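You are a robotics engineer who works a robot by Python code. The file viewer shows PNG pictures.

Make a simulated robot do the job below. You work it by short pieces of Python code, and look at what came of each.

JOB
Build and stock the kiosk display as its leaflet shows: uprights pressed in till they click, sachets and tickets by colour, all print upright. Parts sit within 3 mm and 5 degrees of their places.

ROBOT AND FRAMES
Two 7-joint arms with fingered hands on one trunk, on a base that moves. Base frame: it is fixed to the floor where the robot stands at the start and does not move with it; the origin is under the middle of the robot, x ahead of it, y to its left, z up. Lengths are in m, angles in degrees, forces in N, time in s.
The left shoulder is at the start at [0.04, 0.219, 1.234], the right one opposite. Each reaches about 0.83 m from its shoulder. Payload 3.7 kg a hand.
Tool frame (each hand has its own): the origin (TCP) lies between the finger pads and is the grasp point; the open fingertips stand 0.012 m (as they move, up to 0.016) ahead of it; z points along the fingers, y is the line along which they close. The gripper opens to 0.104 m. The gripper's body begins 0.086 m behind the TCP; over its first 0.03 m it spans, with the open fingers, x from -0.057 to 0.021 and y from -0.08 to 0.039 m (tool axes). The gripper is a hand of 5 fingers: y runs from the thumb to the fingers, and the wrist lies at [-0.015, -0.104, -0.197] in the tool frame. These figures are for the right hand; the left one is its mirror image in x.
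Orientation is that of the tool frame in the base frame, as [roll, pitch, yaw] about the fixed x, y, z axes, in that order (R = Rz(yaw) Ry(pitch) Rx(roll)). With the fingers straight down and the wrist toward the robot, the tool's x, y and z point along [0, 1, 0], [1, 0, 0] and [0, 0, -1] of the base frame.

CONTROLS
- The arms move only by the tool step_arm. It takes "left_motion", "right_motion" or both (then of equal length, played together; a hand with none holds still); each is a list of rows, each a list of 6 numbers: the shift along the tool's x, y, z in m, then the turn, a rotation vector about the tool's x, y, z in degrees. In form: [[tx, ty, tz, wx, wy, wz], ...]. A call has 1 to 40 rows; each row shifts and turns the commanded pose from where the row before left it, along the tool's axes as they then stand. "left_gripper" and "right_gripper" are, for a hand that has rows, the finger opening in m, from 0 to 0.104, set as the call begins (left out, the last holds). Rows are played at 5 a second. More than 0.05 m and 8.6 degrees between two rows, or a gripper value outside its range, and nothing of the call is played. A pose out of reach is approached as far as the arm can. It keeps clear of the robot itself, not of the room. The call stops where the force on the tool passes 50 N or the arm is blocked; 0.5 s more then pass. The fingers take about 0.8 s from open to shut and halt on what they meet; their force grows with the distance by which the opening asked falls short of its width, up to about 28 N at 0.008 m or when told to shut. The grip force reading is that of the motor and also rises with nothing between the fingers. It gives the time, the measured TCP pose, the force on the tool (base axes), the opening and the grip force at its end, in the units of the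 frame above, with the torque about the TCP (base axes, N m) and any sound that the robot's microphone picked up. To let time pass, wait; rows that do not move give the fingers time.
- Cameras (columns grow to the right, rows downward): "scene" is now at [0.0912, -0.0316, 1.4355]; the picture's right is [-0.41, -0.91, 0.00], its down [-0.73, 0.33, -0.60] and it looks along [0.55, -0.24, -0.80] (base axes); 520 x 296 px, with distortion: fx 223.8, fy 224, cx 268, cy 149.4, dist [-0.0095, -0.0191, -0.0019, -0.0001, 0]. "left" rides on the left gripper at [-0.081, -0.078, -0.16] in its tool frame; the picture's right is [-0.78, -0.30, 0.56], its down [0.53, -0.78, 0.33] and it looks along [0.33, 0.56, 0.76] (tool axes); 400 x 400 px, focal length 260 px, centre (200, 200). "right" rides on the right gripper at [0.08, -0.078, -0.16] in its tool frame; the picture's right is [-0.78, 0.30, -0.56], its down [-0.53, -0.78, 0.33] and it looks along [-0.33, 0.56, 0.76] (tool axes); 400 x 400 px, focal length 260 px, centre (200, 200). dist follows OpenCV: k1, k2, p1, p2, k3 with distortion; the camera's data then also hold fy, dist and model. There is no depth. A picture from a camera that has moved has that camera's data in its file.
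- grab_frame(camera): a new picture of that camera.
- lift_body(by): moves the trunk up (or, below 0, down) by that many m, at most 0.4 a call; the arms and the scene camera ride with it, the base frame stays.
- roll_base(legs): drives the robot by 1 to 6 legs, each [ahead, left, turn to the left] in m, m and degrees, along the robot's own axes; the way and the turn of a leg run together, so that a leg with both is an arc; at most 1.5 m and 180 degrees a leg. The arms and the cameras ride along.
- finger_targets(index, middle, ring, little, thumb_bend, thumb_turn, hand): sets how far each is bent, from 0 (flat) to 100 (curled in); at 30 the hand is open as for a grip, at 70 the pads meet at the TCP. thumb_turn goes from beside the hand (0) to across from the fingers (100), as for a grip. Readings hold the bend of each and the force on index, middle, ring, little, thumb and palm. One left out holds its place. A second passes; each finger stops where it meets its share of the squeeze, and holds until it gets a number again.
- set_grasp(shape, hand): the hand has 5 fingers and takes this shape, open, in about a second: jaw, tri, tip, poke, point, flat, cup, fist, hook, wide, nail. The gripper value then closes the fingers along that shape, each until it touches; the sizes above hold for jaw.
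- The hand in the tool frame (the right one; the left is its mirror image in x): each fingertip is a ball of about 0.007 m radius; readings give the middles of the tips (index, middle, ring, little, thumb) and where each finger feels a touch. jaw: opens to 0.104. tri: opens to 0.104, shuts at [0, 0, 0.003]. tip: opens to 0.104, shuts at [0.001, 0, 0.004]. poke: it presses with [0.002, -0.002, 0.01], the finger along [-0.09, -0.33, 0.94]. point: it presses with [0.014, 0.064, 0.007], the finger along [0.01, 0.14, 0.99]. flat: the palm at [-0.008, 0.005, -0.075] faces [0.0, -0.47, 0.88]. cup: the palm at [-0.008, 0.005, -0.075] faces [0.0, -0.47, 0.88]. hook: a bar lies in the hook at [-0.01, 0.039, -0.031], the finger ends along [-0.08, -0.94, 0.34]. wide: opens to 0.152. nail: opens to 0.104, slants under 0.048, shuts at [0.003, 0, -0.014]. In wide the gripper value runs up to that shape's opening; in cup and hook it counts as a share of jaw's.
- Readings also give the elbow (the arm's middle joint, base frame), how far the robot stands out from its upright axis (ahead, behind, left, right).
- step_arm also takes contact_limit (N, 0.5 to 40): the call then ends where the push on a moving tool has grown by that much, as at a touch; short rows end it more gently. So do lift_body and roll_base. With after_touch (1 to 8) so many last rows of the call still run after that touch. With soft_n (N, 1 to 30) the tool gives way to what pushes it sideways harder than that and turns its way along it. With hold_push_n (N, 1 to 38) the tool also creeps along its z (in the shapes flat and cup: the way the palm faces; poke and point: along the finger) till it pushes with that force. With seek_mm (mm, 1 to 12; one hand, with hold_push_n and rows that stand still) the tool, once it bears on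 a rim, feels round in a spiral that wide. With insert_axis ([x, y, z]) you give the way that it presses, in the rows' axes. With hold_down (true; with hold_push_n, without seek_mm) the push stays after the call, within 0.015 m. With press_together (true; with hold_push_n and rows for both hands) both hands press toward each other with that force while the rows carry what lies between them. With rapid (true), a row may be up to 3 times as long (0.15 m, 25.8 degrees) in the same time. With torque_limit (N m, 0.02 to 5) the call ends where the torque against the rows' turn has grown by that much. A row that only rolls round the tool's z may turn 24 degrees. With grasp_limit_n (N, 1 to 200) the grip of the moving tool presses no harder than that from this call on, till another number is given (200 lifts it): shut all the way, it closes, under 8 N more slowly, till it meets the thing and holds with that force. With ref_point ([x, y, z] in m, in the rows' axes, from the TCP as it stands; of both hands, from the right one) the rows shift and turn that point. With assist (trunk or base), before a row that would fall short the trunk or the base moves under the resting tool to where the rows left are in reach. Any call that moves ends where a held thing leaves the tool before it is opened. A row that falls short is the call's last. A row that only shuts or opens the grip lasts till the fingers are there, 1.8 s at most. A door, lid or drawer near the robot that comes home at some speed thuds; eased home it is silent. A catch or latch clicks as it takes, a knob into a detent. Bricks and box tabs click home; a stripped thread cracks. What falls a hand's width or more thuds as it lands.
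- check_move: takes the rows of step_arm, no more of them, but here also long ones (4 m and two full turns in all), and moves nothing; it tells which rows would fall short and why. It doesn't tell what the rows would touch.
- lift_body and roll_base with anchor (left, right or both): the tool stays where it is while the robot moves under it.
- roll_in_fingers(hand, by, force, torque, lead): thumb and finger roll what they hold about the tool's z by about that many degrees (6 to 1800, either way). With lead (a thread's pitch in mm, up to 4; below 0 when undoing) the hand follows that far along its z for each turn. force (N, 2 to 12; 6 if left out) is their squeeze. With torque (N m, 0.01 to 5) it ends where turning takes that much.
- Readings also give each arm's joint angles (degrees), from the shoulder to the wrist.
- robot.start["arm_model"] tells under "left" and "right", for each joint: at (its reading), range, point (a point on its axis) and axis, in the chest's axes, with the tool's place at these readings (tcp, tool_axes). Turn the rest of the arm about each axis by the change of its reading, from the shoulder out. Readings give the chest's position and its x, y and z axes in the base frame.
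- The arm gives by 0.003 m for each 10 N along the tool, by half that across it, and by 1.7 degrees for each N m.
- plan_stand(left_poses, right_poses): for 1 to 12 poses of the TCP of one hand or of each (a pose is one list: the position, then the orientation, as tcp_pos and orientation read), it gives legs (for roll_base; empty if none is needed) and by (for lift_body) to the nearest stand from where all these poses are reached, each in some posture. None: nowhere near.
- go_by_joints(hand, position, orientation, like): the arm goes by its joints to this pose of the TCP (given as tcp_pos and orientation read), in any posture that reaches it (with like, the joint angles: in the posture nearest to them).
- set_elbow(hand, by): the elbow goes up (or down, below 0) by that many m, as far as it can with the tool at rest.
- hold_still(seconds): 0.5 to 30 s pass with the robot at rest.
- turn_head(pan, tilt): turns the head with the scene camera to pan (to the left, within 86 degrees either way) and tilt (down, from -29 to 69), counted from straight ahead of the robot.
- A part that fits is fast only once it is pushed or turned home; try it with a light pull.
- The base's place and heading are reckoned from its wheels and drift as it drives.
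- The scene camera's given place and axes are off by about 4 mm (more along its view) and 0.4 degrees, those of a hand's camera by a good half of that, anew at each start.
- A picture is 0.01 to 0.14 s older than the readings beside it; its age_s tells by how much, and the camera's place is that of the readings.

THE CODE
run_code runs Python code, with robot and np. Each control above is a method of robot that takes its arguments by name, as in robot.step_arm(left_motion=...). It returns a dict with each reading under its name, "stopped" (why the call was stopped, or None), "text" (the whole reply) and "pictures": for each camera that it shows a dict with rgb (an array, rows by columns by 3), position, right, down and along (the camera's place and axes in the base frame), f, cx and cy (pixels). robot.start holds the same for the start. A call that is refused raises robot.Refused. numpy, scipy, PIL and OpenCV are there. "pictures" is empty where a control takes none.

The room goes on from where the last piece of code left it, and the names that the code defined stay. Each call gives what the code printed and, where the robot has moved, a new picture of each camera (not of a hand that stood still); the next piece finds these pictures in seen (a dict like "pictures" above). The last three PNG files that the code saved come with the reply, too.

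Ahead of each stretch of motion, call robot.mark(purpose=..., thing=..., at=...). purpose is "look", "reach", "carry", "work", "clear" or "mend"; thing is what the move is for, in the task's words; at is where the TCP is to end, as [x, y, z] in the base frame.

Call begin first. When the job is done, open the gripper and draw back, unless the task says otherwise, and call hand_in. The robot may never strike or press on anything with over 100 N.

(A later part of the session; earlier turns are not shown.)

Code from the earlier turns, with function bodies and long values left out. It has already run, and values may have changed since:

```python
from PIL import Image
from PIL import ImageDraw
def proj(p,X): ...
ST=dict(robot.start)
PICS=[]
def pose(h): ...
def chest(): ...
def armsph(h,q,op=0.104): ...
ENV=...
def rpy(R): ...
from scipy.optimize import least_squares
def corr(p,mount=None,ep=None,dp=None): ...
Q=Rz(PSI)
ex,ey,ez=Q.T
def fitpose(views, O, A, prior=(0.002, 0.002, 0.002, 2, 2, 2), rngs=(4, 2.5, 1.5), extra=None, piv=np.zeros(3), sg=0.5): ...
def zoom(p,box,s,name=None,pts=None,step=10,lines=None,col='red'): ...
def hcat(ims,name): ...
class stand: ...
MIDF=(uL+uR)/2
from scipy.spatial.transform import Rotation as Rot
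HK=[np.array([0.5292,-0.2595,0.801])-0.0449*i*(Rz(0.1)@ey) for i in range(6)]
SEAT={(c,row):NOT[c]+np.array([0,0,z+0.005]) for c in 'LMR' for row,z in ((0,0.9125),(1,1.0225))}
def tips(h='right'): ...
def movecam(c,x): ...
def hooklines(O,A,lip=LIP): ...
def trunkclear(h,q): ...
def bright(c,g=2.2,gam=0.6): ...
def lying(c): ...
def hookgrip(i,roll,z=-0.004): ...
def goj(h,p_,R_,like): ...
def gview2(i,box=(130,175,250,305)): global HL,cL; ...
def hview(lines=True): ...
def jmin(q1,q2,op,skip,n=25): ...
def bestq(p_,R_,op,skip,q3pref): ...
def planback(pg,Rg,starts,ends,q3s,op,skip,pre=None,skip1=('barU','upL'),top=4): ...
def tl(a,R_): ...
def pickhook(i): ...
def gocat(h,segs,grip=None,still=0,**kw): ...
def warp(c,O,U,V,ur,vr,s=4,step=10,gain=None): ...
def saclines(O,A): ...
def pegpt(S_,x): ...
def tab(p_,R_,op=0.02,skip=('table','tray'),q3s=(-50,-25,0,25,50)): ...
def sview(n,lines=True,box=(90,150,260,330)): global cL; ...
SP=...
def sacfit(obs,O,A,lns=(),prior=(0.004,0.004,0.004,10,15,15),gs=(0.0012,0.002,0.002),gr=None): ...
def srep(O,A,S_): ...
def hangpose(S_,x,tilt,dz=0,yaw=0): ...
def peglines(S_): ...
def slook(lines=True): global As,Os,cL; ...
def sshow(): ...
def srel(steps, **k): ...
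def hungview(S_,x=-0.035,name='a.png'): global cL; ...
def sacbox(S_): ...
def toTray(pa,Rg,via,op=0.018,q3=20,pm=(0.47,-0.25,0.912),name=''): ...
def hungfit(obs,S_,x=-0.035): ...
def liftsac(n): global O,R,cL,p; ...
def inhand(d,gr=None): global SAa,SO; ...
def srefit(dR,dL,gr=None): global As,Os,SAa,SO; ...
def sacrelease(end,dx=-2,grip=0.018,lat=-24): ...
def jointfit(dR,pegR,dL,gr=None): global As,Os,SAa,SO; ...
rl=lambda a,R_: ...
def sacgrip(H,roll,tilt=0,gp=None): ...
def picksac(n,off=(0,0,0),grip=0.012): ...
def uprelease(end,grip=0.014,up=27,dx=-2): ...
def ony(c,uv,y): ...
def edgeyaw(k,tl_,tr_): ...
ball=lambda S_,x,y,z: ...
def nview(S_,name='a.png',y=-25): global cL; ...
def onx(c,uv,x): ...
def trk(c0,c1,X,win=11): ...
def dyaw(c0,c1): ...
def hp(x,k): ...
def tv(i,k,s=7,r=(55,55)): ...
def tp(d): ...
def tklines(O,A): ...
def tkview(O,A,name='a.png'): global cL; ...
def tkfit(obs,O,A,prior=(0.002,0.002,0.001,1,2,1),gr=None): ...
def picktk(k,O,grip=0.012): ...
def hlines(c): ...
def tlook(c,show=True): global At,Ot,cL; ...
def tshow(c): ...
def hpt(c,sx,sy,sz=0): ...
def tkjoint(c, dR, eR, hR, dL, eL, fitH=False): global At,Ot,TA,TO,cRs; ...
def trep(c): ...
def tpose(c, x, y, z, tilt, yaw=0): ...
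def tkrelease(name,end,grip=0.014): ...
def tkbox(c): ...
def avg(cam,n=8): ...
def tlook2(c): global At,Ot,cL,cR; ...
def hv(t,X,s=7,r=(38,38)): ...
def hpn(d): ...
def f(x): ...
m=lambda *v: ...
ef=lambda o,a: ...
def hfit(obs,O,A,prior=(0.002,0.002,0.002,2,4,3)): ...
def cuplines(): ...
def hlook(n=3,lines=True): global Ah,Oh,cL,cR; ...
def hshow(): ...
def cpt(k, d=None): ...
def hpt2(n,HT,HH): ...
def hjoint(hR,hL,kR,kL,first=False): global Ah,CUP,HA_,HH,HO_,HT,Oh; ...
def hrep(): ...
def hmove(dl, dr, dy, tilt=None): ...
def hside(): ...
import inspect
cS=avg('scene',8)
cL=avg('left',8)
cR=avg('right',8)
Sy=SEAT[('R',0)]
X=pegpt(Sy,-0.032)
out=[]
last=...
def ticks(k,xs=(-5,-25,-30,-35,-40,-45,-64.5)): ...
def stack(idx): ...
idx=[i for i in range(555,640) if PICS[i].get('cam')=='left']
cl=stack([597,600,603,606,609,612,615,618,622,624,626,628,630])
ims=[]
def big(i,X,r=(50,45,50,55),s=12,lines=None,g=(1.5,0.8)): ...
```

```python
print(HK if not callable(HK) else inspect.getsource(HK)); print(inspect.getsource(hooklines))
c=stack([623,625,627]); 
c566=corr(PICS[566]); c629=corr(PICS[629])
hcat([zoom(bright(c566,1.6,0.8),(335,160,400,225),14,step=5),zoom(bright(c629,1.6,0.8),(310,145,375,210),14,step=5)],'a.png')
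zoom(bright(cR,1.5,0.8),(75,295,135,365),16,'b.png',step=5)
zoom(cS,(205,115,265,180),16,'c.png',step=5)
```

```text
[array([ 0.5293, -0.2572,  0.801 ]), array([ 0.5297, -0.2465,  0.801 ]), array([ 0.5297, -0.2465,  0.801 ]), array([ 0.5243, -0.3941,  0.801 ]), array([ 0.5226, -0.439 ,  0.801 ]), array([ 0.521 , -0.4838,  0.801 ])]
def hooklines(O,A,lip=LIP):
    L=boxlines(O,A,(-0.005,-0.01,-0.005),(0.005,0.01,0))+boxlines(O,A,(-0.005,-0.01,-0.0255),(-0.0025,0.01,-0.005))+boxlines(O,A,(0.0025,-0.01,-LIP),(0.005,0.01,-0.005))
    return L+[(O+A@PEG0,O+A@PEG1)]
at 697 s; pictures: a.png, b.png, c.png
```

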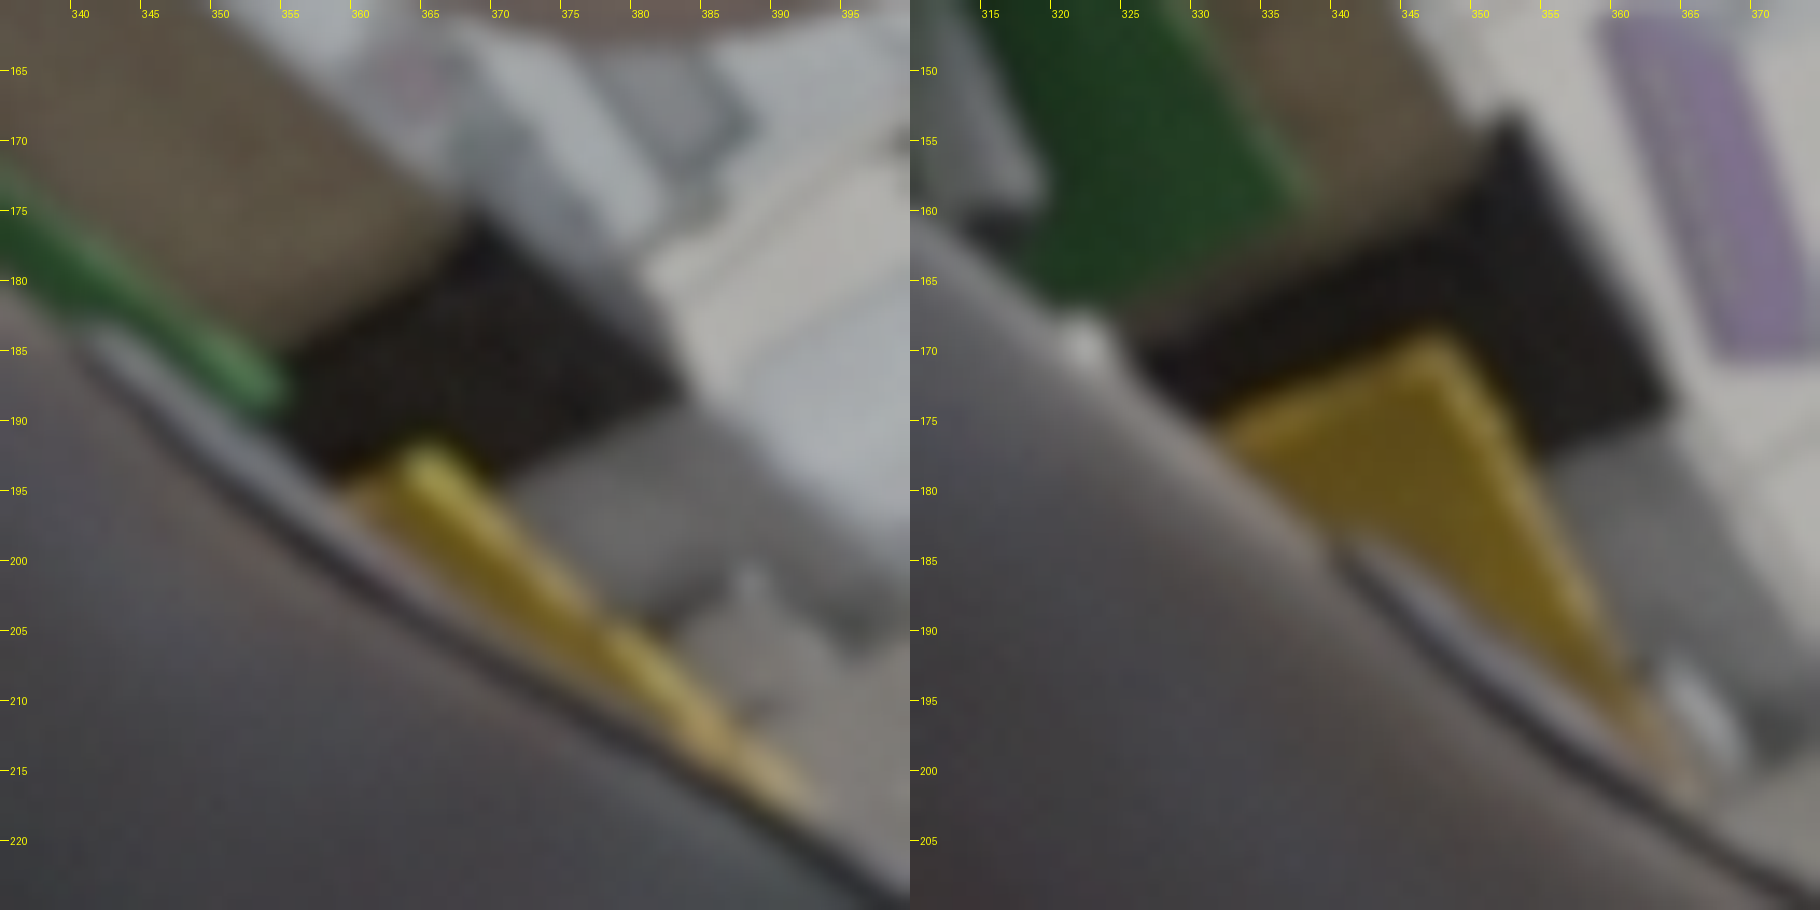

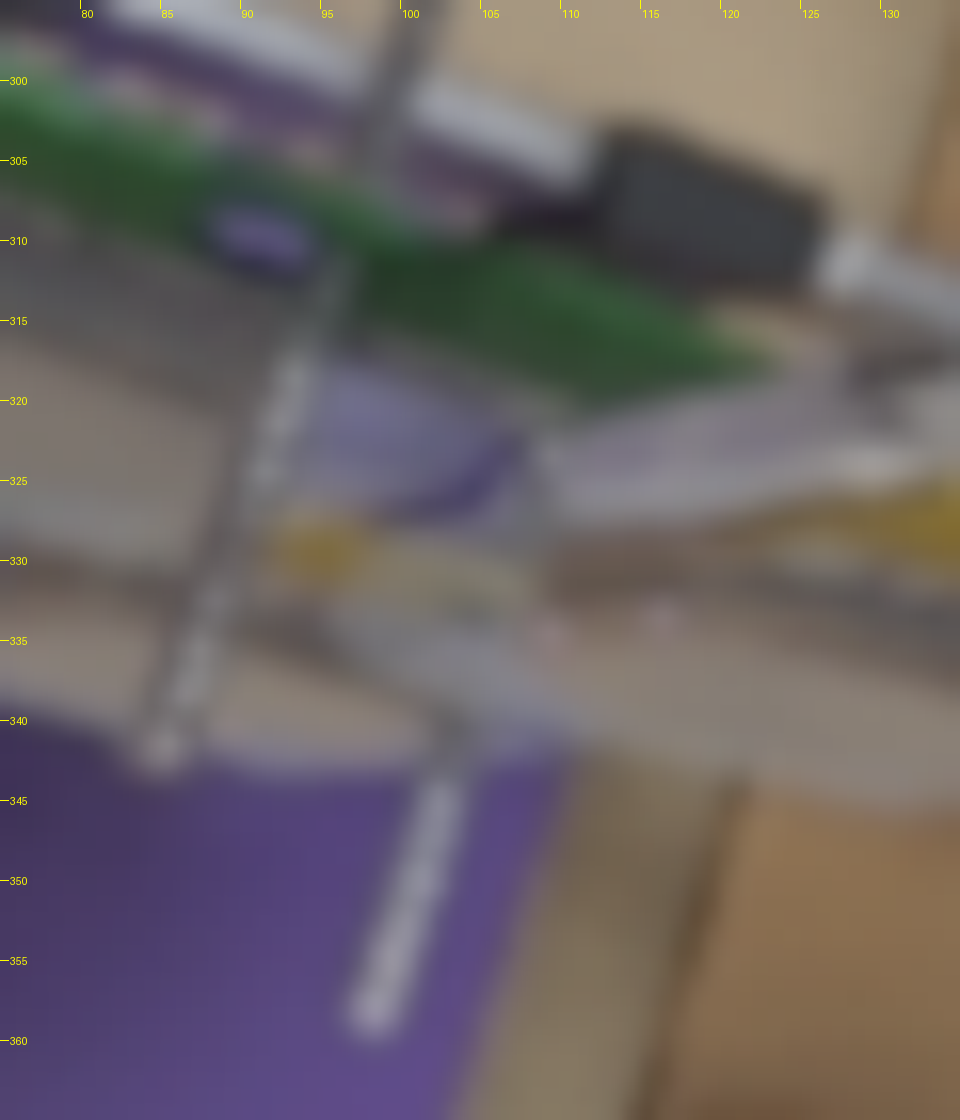

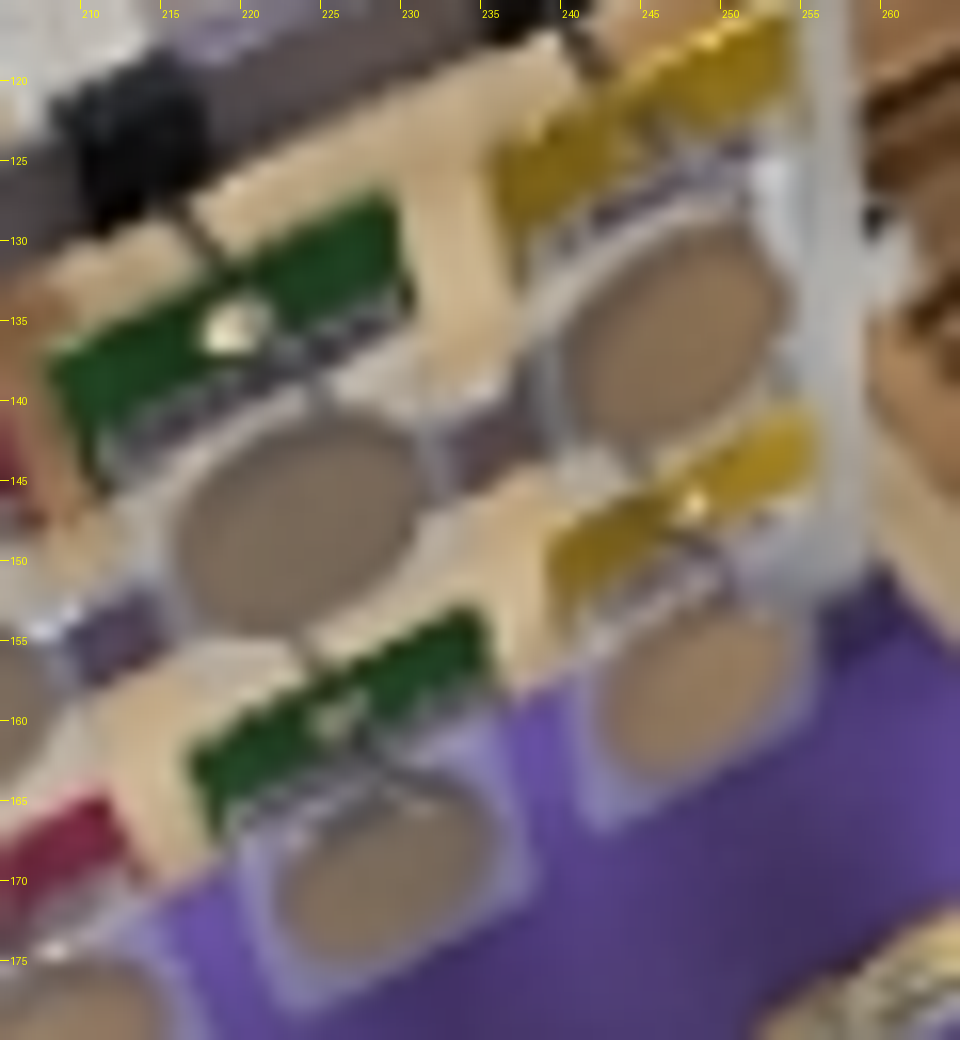

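```python
OBS={557:dict(TL=(156.6,75.8),TR=(228.7,117.3),BL=(139.9,113.3),lTL=(148.5,102.3),lTR=(211.8,136.0),lBR=(203.7,145.8),H=(186.6,111.4),tip=(183.1,128.3),kL=(181.6,72.1),kR=(206.2,84.3)),
587:dict(TL=(233.2,84.3),TR=(273.3,134.5),BL=(204,109.3),lTL=(215.8,103.7),lTR=(253.3,144.5),H=(242.7,119.8),tip=(246.8,135),kL=(249.8,77.5),kR=(265.4,97.5)),
633:dict(TL=(211.2,66.4),TR=(256.4,120.6),BL=(182.3,93.7),lTL=(194.2,87.5),lTR=(235.3,132),lBR=(225.8,138.8),H=(223.1,104.2),tip=(224.5,118.9),kL=(229.5,63.1),kR=(247,82.7)),
566:dict(TL=(365.3,192.3),kL=(369.1,174.6),kR=(384.8,188.1)),
629:dict(TL=(348,169.3),kR=(365.1,174.3))}
def bundle(OBS,S_):
    ids=list(OBS); cams=[corr(PICS[i]) for i in ids]; O0=pegpt(S_,-0.033)-[0,0,0.004]
    def pts(x):
        o=O0+Q@x[:3]; a=Q@Rot.from_rotvec(x[3:6]).as_matrix(); h=S_+Q@x[6:9]; b=Q@Rot.from_rotvec(x[9:12]).as_matrix()
        P={n:o+a@np.array(v) for n,v in SP.items()}
        P['tip']=h+b@np.array([-0.0645+x[12],0,-0.013]); P['kL']=h+b@np.array([-0.005,0.01,0]); P['kR']=h+b@np.array([-0.005,-0.01,0]); return P,o,a,h,b
    def f(x):
        P=pts(x)[0]; r=[]
        for j,i in enumerate(ids):
            c=movecam(cams[j],x[13+6*j:19+6*j]); r+=[(proj(c,P[n])-uv)/0.5 for n,uv in OBS[i].items()]
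        r+=[x[6:9]/0.002,x[9:12]/np.radians([1,2,2]),x[12:13]/0.0007,(x[13:].reshape(-1,6)/np.array([.0015]*3+[.004]*3)).ravel()]
        return np.concatenate(r)
    so=least_squares(f,np.zeros(13+6*len(ids)),loss='soft_l1',x_scale=0.001); P,o,a,h,b=pts(so.x); C=np.linalg.inv(so.jac.T@so.jac)
    n=2*sum(len(v) for v in OBS.values()); print(so.fun[:n].round(1))
    print('hole rel hook',((o-h)@Q*1e3).round(1),'sd',(np.sqrt(C[0,0]+C[6,6]-2*C[0,6])*1e3).round(2),'hook rel seat',(so.x[6:9]*1e3).round(1),np.degrees(so.x[9:12]).round(1),'rpy',np.degrees(so.x[3:6]).round(1),'tip dx',so.x[12]*1e3)
bundle(OBS,Sy)
bundle({k:OBS[k] for k in (557,587,633)},Sy)
print((ony(cR,(95,328.3),(Sy-MIDF)@ey+0.03)-Sy)@Q*1e3,(ony(cR,(98,359),(Sy-MIDF)@ey)-Sy)@Q*1e3)
```

```text
[ -0.1   0.8  -0.7   0.9  -0.5   1.7   0.7  -0.3  -0.4  -0.4   0.5   0.4   0.    0.3  -1.8  -0.2   2.9 -10.2   0.6 -10.4  -0.1   0.9   0.4   0.   -2.    0.1
   0.7  -2.3   0.3  -0.1   1.2  -0.5   0.3   0.2  -0.2   8.4  -3.3  -0.6  -0.5   0.2  -0.6   0.4  -1.8   0.3   0.5  -2.6   1.2  -0.6  -0.3  -0.6   1.3   0.9
   0.2   0.2   2.    3.5  -2.1  -2.   -0.2  -1.2   4.7   8.   -1.6  -0.3   0.5  -0.5  -0.7   0.4]
hole rel hook [-29.4  -4.2 -18. ] sd 1.02 hook rel seat [-1.7  2.1 -1.2] [-1.8  1.7  0.7] rpy [ 2.3 -0.9 -0.1] tip dx 0.2671399680303385
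[ 0.1  0.5 -0.9  0.9 -0.2  1.6  1.  -0.4 -0.5 -0.3  0.5  0.7  0.   0.1 -1.5 -0.   2.9 -9.6  0.1 -8.9 -0.2  0.4  0.3 -0.2 -1.8 -0.   0.8 -2.6  0.3 -0.1  1.1
 -0.7  0.4  0.2 -0.3  8.8 -4.3  0.3 -0.5 -0.  -0.8  0.2 -1.6  0.3  0.7 -2.7  1.2 -0.6 -0.3 -0.4  1.2  0.7  0.2  0.3  1.9  4.2 -3.1 -0.9]
hole rel hook [-29.1  -4.1 -17.7] sd 1.61 hook rel seat [-1.   2.  -1.9] [-0.5  1.9  1. ] rpy [ 2.2 -0.3 -0.6] tip dx 0.45692370418439715
[-36.2532  30.       8.1798] [-64.6278   0.     -16.7195]
at 697 s; pictures: none, as the robot has not moved
```

```python
O2={i:{n:v for n,v in d.items() if not(n[0]=='k' and i in (557,587,633))} for i,d in OBS.items()}
O2[566].pop('kL')
bundle(O2,Sy)
O2[675]=dict(TL=(94.8,327.8),tip=(98,359),kR=(125,313.3),kL=(112,308.8))
bundle(O2,Sy)
bundle({k:O2[k] for k in (557,587,633)},Sy)
ims=[]
for x in (-0.031,-0.035):
    O=pegpt(Sy,x)-[0,0,0.004]; ims.append(zoom(bright(cR,1.5,0.8),(80,295,135,365),15,step=5,lines=saclines(O,Q)+peglines(Sy)+hooklines(Sy,Q)))
hcat(ims,'a.png')
```

```text
[-0.1 -0.1 -0.2  0.7 -0.7  1.1  0.6 -0.9 -0.2 -0.5  0.7  0.5  0.2 -0.1 -0.1 -0.4 -0.2  1.1  0.1  0.1 -1.9  0.4  0.6 -2.1  0.1  0.   1.  -0.3 -0.3  0.1 -0.4
  0.2 -0.8  0.4 -1.7  0.3  0.6 -2.6  1.1 -0.6 -0.4 -0.5  1.3  0.9  0.2  0.4 -0.1  0.1  0.  -0.2 -0.1 -0.2  0.1  0.2]
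hole rel hook [-31.2  -2.5 -18.9] sd 1.08 hook rel seat [ 0.   0.3 -0.5] [0.  0.1 0.2] rpy [ 2.4 -0.6 -0.2] tip dx -0.01511028672825138
[-0.  -0.1 -0.1  0.8 -0.9  1.2  0.6 -0.9 -0.1 -0.5  0.7  0.4  0.2 -0.1 -0.2 -0.4 -0.1  1.1  0.1  0.1 -2.   0.4  0.6 -2.1  0.  -0.   1.  -0.3 -0.4  0.  -0.2
  0.2 -0.7  0.4 -1.8  0.3  0.6 -2.5  1.1 -0.6 -0.5 -0.6  1.3  1.   0.1  0.3  0.1  0.3 -0.1 -0.4  0.  -0.  -0.1 -0.  -4.3 -3.9  0.9  0.2 -0.5  0.4  1.7  0.5]
hole rel hook [-31.4  -2.5 -18.9] sd 0.96 hook rel seat [-0.1  0.5 -0.5] [-0.2  0.   0.2] rpy [ 2.5 -0.6  0. ] tip dx -0.09135636473574903
[-0.1 -0.1 -0.5  0.7 -0.4  1.1  0.8 -1.  -0.2 -0.4  0.8  0.6  0.1 -0.2 -0.2 -0.3 -0.4  1.  -0.   0.  -1.7  0.4  0.7 -2.2  0.1  0.1  0.9 -0.4 -0.1  0.1 -0.5
  0.2 -1.   0.3 -1.4  0.3  0.7 -2.6  1.1 -0.6 -0.4 -0.4  1.2  0.8  0.3  0.4]
hole rel hook [-30.7  -2.  -19.7] sd 1.41 hook rel seat [ 0.3  0.2 -0.3] [ 0.  -0.4 -0.2] rpy [ 2.2 -0.4 -0.7] tip dx 0.03786993986665984
at 697 s; pictures: a.png
```

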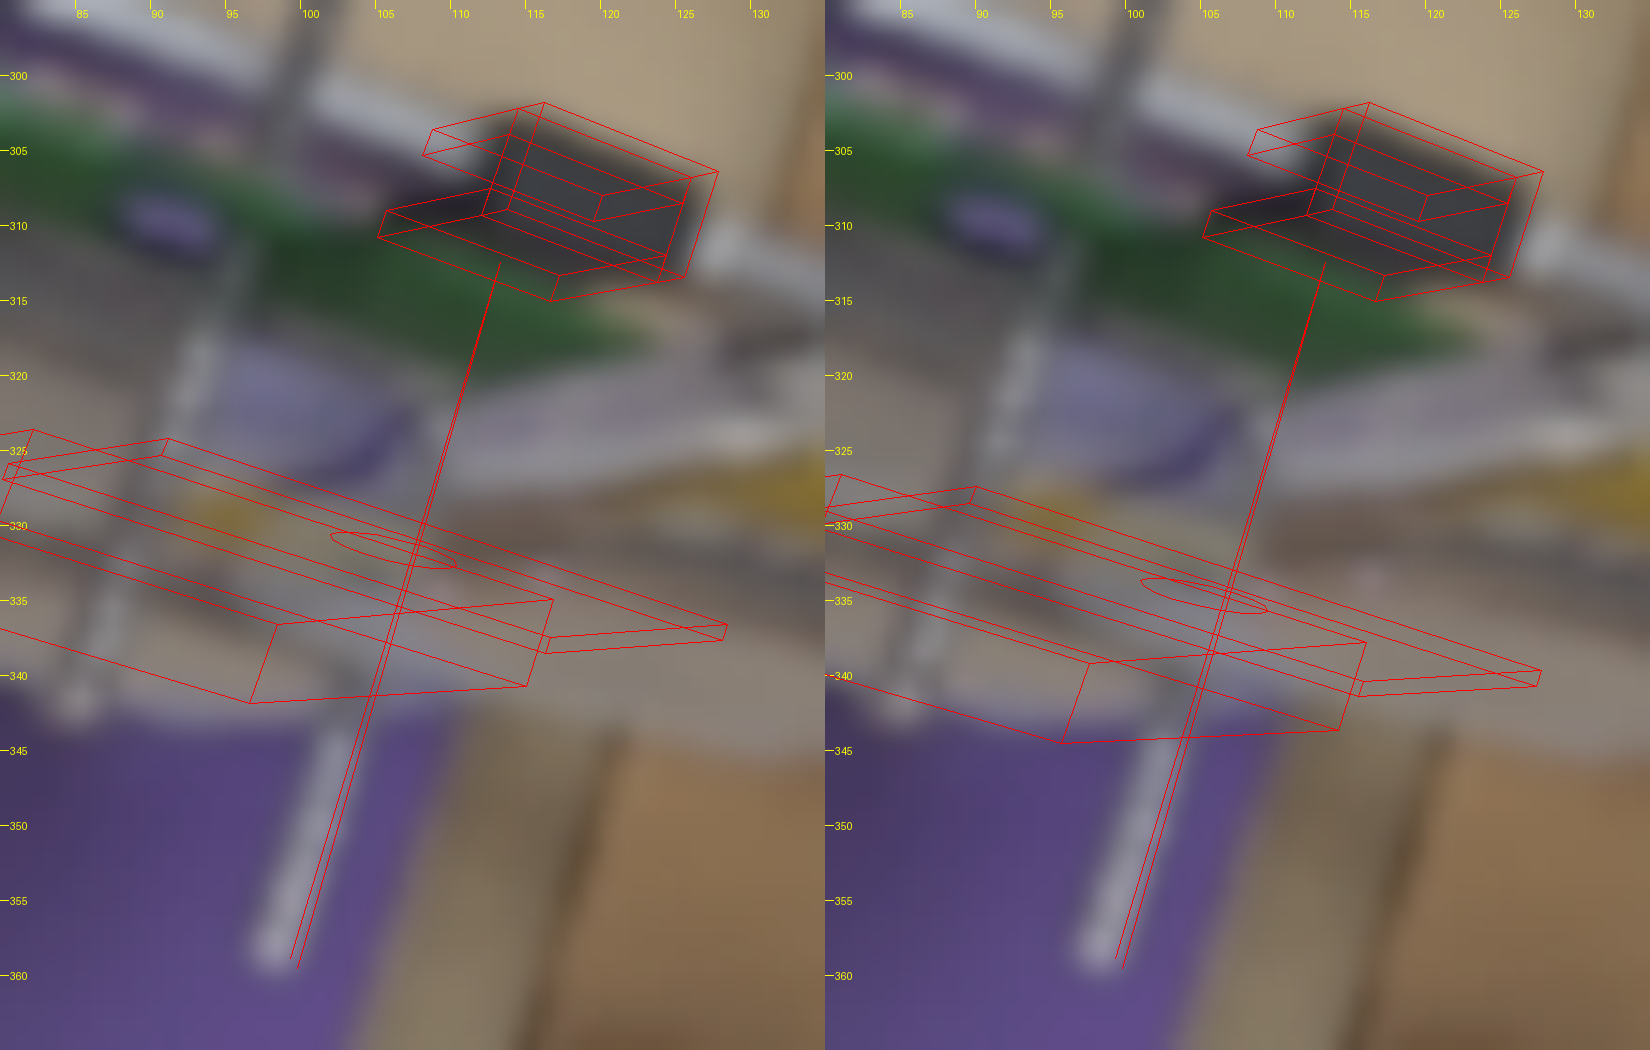

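```python
print(ENV)
p,R=pose('right'); print(((tips()-p)@R*1e3).round(1))
print({k:v for k,v in ST.items() if k.startswith('right_') })
hcat([zoom(corr(PICS[i]),(200,0,400,220),4,step=20) for i in (546,552)],'a.png')
zoom(cL,(130,0,280,90),8,'b.png')
```

```text
{'table': ([0.455, -0.54, 0.72], [1.0, 1.5, 0.755]), 'backwall': ([0.96, -1, 0], [1.2, 2, 2.5]), 'tray': (array([ 0.46 , -0.52 ,  0.755]), array([ 0.8 , -0.24,  0.8 ])), 'post': ([-0.5, -0.6, 0], [0.28, -0.378, 2.2]), 'rwall': ([0.28, -0.9, 0], [0.55, -0.56, 2.5]), 'rwall2': ([0.55, -0.9, 0], [1.0, -0.59, 2.5]), 'upL': (array([0.5889, 0.045 , 0.7755]), array([0.6029, 0.085 , 1.0805])), 'upR': (array([ 0.5795, -0.2036,  0.7755]), array([ 0.5935, -0.1636,  1.0805])), 'barU': (array([ 0.586 , -0.175 ,  1.0005]), array([0.599 , 0.057 , 1.0265])), 'barL': (array([ 0.586 , -0.175 ,  0.8905]), array([0.599 , 0.057 , 0.9165])), 'dbase': (array([ 0.485, -0.21 ,  0.76 ]), array([0.61 , 0.09 , 0.778])), 'left clutter': (array([0.455, 0.12 , 0.75 ]), array([0.9 , 0.6 , 0.84])), 'pegL0': (array([0.5284, 0.0106, 0.8957]), array([0.5904, 0.0166, 0.9067])), 'pegM0': (array([ 0.5256, -0.0613,  0.8957]), array([ 0.5876, -0.0553,  0.9067])), 'holders': (array([ 0.491, -0.157,  0.78 ]), array([0.51, 0.05, 0.79])), 'pegR0': (array([ 0.5228, -0.1332,  0.8957]), array([ 0.5848, -0.1272,  0.9067])), 'pegL1': (array([0.5284, 0.0106, 1.0057]), array([0.5904, 0.0166, 1.0167])), 'pegM1': (array([ 0.5256, -0.0613,  1.0057]), array([ 0.5876, -0.0553,  1.0167])), 'pegR1': (array([ 0.5228, -0.1332,  1.0057]), array([ 0.5848, -0.1272,  1.0167])), 'sacL0': (array([ 0.5524, -0.017 ,  0.814 ]), array([0.5684, 0.045 , 0.91  ])), 'sacM0': (array([ 0.5496, -0.089 ,  0.814 ]), array([ 0.5656, -0.027 ,  0.91  ])), 'sacR0': (array([ 0.5469, -0.1609,  0.814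 ]), array([ 0.5629, -0.0989,  0.91  ])), 'header': (array([ 0.75 , -0.505,  0.76 ]), array([ 0.775, -0.26 ,  0.815])), 'sacR1': (array([ 0.5469, -0.1609,  0.924 ]), array([ 0.5629, -0.0989,  1.02  ])), 'sacM1': (array([ 0.5496, -0.089 ,  0.924 ]), array([ 0.5656, -0.027 ,  1.02  ])), 'sacL1': (array([ 0.5524, -0.017 ,  0.924 ]), array([0.5684, 0.045 , 1.02  ])), 'tkR': (array([ 0.495 , -0.1537,  0.789 ]), array([ 0.501 , -0.1017,  0.812 ])), 'tkL': (array([ 0.5005, -0.0098,  0.789 ]), array([0.5065, 0.0422, 0.812 ])), 'tkM': (array([ 0.4978, -0.0818,  0.789 ]), array([ 0.5038, -0.0298,  0.812 ]))}
[[  0.   16.3   4.1]
 [ -8.8  -4.2 -47.3]
 [-24.5  -7.6 -54.6]
 [-37.   -7.8 -62.3]
 [ -0.  -16.7   3.6]]
{'right_tcp_pos': [0.5885, -0.0557, 1.1495], 'right_orientation': [171.3, 8.6, 82.9], 'right_contact_force': [0.6, 0.1, -0.4], 'right_ft_torque': [-0.01, -0.02, -0.04], 'right_width': 0.0194, 'right_grip_force': 0.1, 'right_shape': 'tip', 'right_bend': [63.0, 93.0, 95.0, 96.0, 63.0, 100.0], 'right_finger forces': [0.0, 0.0, 0.1, 0.1, 0.0, 0.0], 'right_fingertips': [[0.0, 0.0163, 0.0041], [-0.0088, -0.0042, -0.0473], [-0.0245, -0.0076, -0.0546], [-0.037, -0.0078, -0.0623], [0.0, -0.0167, 0.0036]], 'right_joint angles': [86.5, 25.9, -66.7, 112.6, 47.3, -104.1, 62.0], 'right_elbow': [0.3573, -0.2851, 1.2226], 'right_mean force': [0.11, -0.48, 0.3], 'right_touch': [[0.0003, 0.0009, 0.0037], None, None, None, [0.0, -0.0024, 0.003]]}
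at 697 s; pictures: a.png, b.png
```

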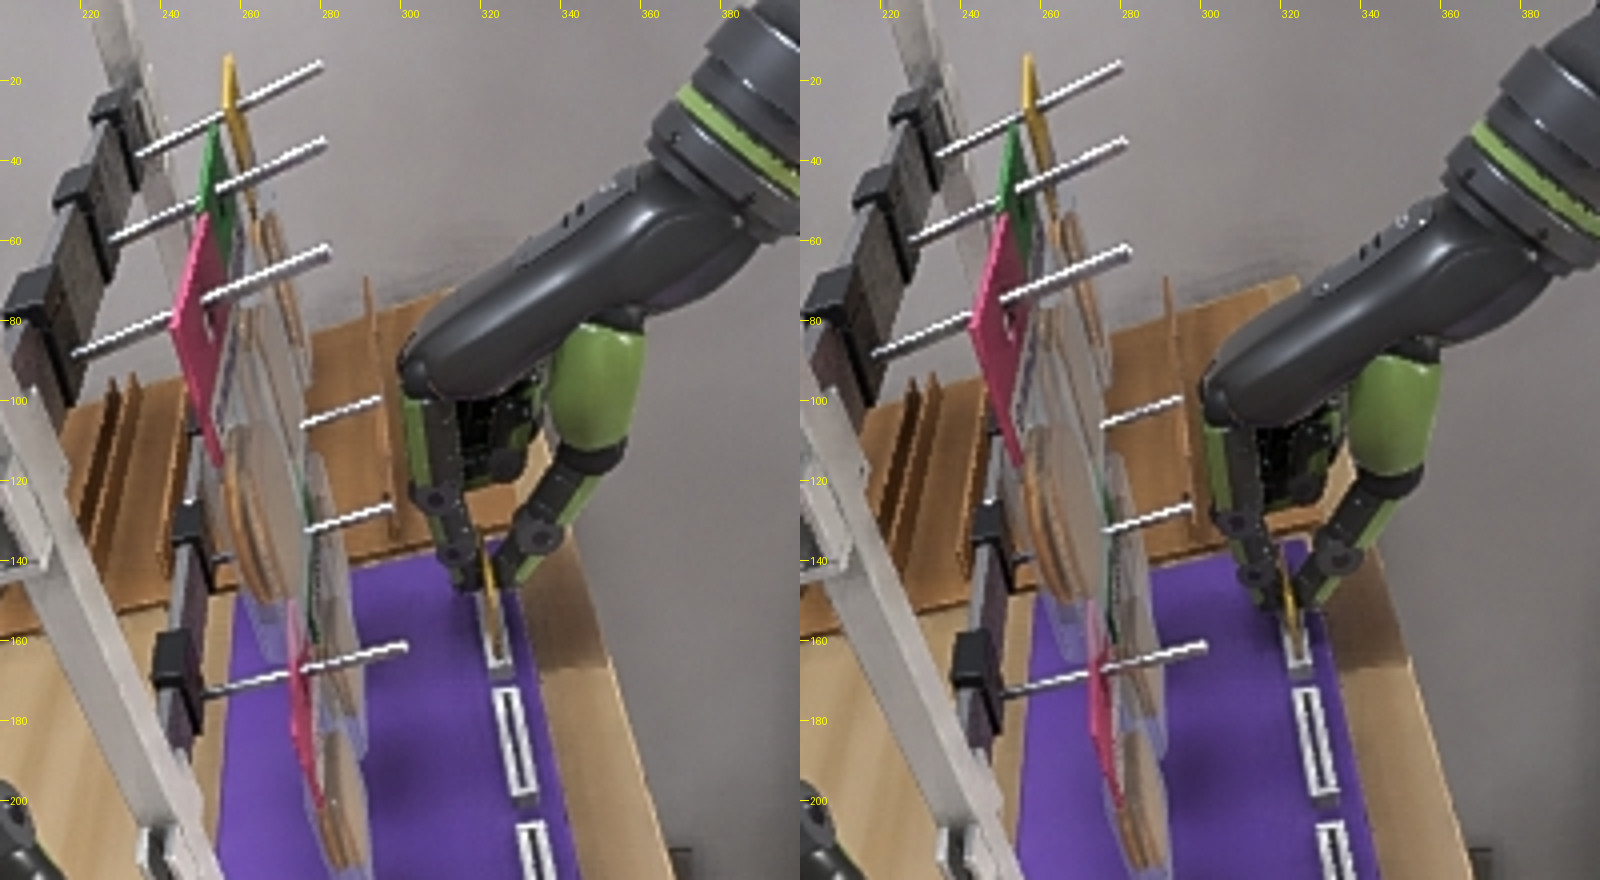

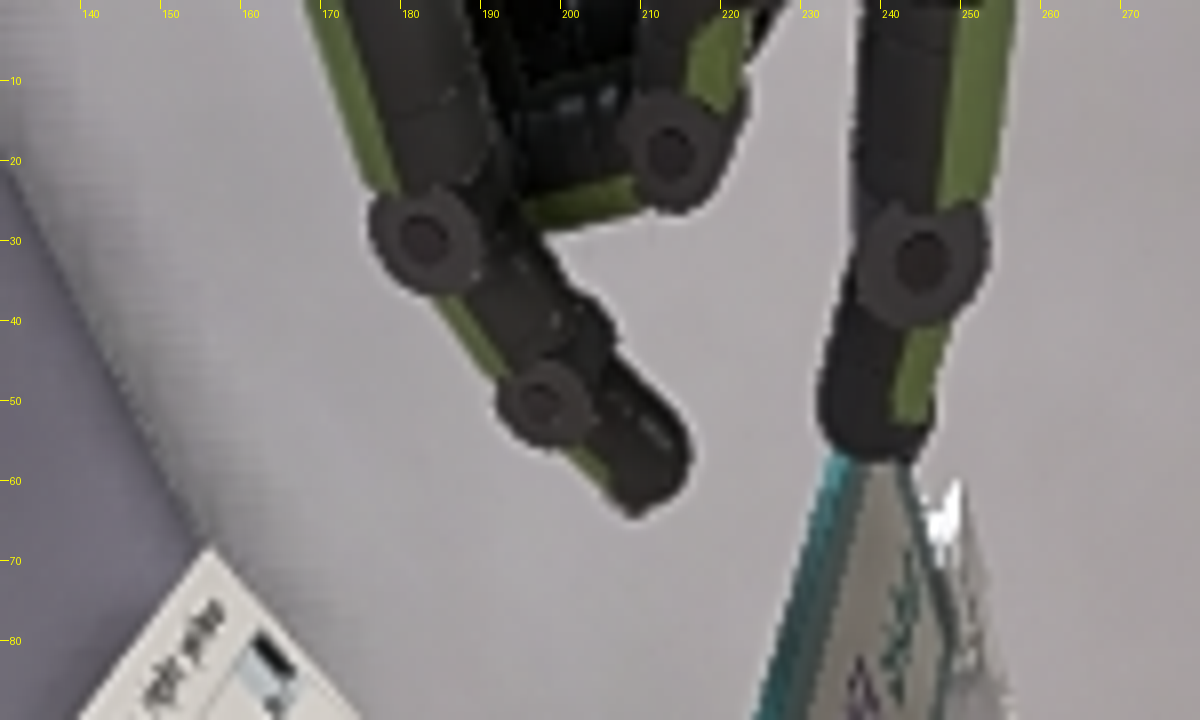

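```python
import cv2
p,R=pose('right'); c0=[c for c in PICS if c.get('cam')=='right'][-1]
Mc=np.array([c0['right'],c0['down'],c0['along']]).T; camR_t=R.T@Mc; camp_t=R.T@(c0['position']-p)
def toolpose(c):
    M=np.array([c['right'],c['down'],c['along']]).T; R_=M@camR_t.T; return c['position']-R_@camp_t,R_
def toolview(cl_,p_,R_,xt=0.0,s=6,ylim=(-0.075,0.085),zlim=(-0.11,0.02)):
    ys=np.arange(ylim[1],ylim[0],-0.001/s); zs=np.arange(zlim[0],zlim[1],0.001/s); Y,Z=np.meshgrid(ys,zs)
    P=p_+np.stack([np.full_like(Y,xt),Y,Z],-1).reshape(-1,3)@R_.T; uv=proj(cl_,P).reshape(Y.shape+(2,)).astype(np.float32)-0.5
    im=Image.fromarray(cv2.remap(cl_['rgb'],uv[...,0],uv[...,1],cv2.INTER_CUBIC)); d=ImageDraw.Draw(im)
    for y in range(-70,90,10):
        u=(ylim[1]*1e3-y)*s; d.line([(u,0),(u,im.size[1])],fill=(255,255,0) if y==0 else (120,120,60)); d.text((u+2,2),str(y),fill='yellow')
    for z in range(-100,21,10):
        v=(z-zlim[0]*1e3)*s; d.line([(0,v),(im.size[0],v)],fill=(255,255,0) if z==0 else (120,120,60)); d.text((2,v+2),str(z),fill='yellow')
    return im
toolview(bright(cL,1.4,0.8),p,R,0.003).save('a.png')
for i in range(470,560):
    c=PICS[i]
    if c.get('cam')=='right':
        p_,R_=toolpose(c); print(i,c['t'],p_.round(3),np.round(rpy(R_)),end=' | ')
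```

```text
470 507.6 [ 0.51  -0.151  1.021] [162. -10.  84.] | 473 509.5 [ 0.537 -0.147  1.016] [162.  -9.  84.] | 476 511.1 [ 0.556 -0.148  1.013] [162.  -9.  84.] | 479 515.0 [ 0.487 -0.201  1.032] [164.   2.  87.] | 482 519.4 [ 0.698 -0.48   0.9  ] [172.  22.  85.] | 485 524.2 [ 0.7   -0.48   0.899] [172.  22.  85.] | 488 530.0 [ 0.512 -0.076  1.018] [164.  20.  81.] | 491 531.9 [ 0.537 -0.073  1.017] [166.  19.  79.] | 494 533.6 [ 0.557 -0.073  1.012] [166.  19.  80.] | 497 538.0 [ 0.485 -0.173  1.04 ] [162.  11.  84.] | 500 542.0 [ 0.701 -0.397  0.901] [177.  10.  87.] | 503 547.0 [ 0.703 -0.395  0.899] [177.  10.  87.] | 506 550.9 [ 0.483 -0.162  1.014] [160.   7.  83.] | 509 554.0 [ 0.521 -0.003  1.019] [165.   7.  83.] | 512 555.9 [ 0.541 -0.002  1.016] [167.   7.  84.] | 515 557.4 [ 0.559 -0.003  1.01 ] [167.   8.  83.] | 518 561.6 [ 0.486 -0.011  1.044] [157.   7.  80.] | 521 564.0 [ 0.529 -0.082  1.016] [157.   7.  80.] | 524 565.5 [ 0.53  -0.078  1.013] [157.   7.  80.] | 527 569.8 [0.489 0.044 0.869] [145.   5.  79.] | 530 572.1 [0.504 0.046 0.869] [145.   5.  79.] | 533 575.8 [ 0.489 -0.148  0.869] [144.   5.  79.] | 536 577.9 [ 0.501 -0.147  0.869] [144.   5.  79.] | 539 582.2 [ 0.586 -0.29   0.832] [168. -10.  85.] | 542 585.3 [ 0.586 -0.29   0.792] [168. -10.  85.] | 545 589.0 [ 0.491 -0.128  0.83 ] [168. -10.  83.] | 548 590.2 [ 0.499 -0.129  0.815] [168. -11.  80.] | 551 591.8 [ 0.497 -0.13   0.811] [169. -10.  80.] | 554 593.4 [ 0.499 -0.129  0.805] [169. -10.  80.] | 557 596.7 [ 0.48  -0.171  0.844] [168. -10.  80.] |
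at 697 s; pictures: a.png
```

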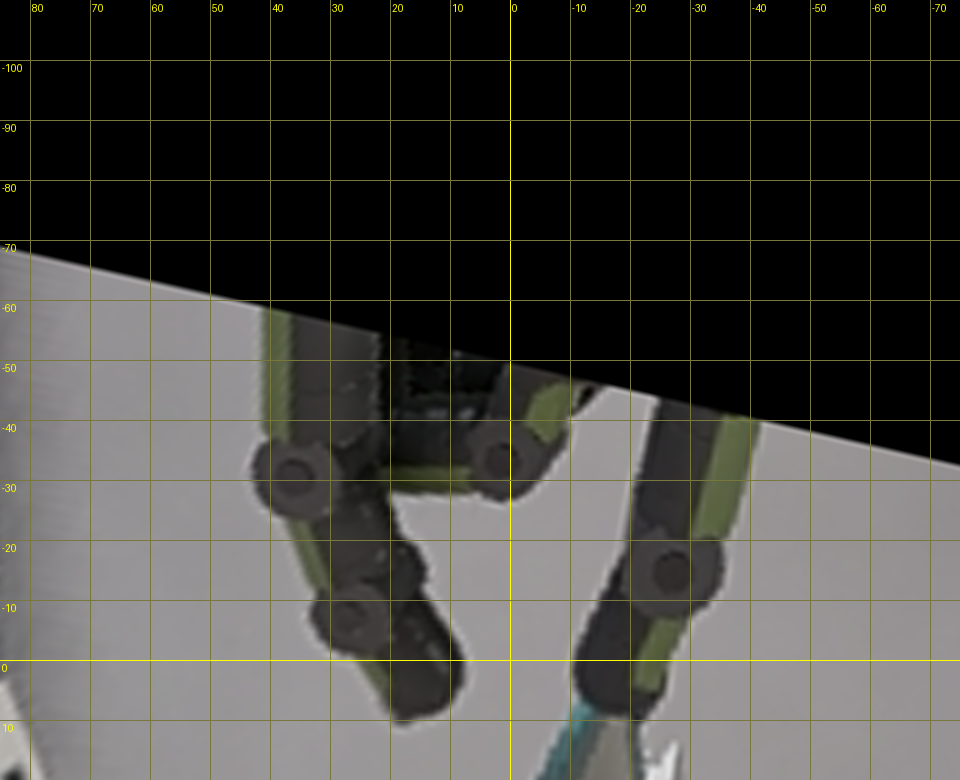

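```python
ims=[]
for il,ir in ((531,533),(534,536)):
    p_,R_=toolpose(PICS[ir]); print(PICS[il]['cam'],PICS[il]['t'],PICS[ir]['t']); ims.append(toolview(bright(corr(PICS[il]),1.4,0.8),p_,R_,0.002))
hcat(ims,'a.png')
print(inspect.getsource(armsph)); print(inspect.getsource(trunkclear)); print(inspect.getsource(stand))
print(pose('left'),ST['left_joint angles'],ST['left_elbow'],chest())
```

```text
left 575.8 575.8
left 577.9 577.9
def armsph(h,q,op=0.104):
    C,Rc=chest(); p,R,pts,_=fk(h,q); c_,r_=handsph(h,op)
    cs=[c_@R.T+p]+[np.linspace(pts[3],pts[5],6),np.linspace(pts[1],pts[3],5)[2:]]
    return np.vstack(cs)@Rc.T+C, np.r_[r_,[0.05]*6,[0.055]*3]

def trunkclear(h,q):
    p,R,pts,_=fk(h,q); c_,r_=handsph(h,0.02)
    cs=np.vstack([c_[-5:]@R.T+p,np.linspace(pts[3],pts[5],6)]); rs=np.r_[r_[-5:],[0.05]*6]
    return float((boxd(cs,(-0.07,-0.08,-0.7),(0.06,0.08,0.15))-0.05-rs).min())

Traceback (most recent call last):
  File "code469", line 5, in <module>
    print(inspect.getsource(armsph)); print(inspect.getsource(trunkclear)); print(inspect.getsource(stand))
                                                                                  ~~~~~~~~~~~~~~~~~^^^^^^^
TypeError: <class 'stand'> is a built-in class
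at 697 s; pictures: a.png
```

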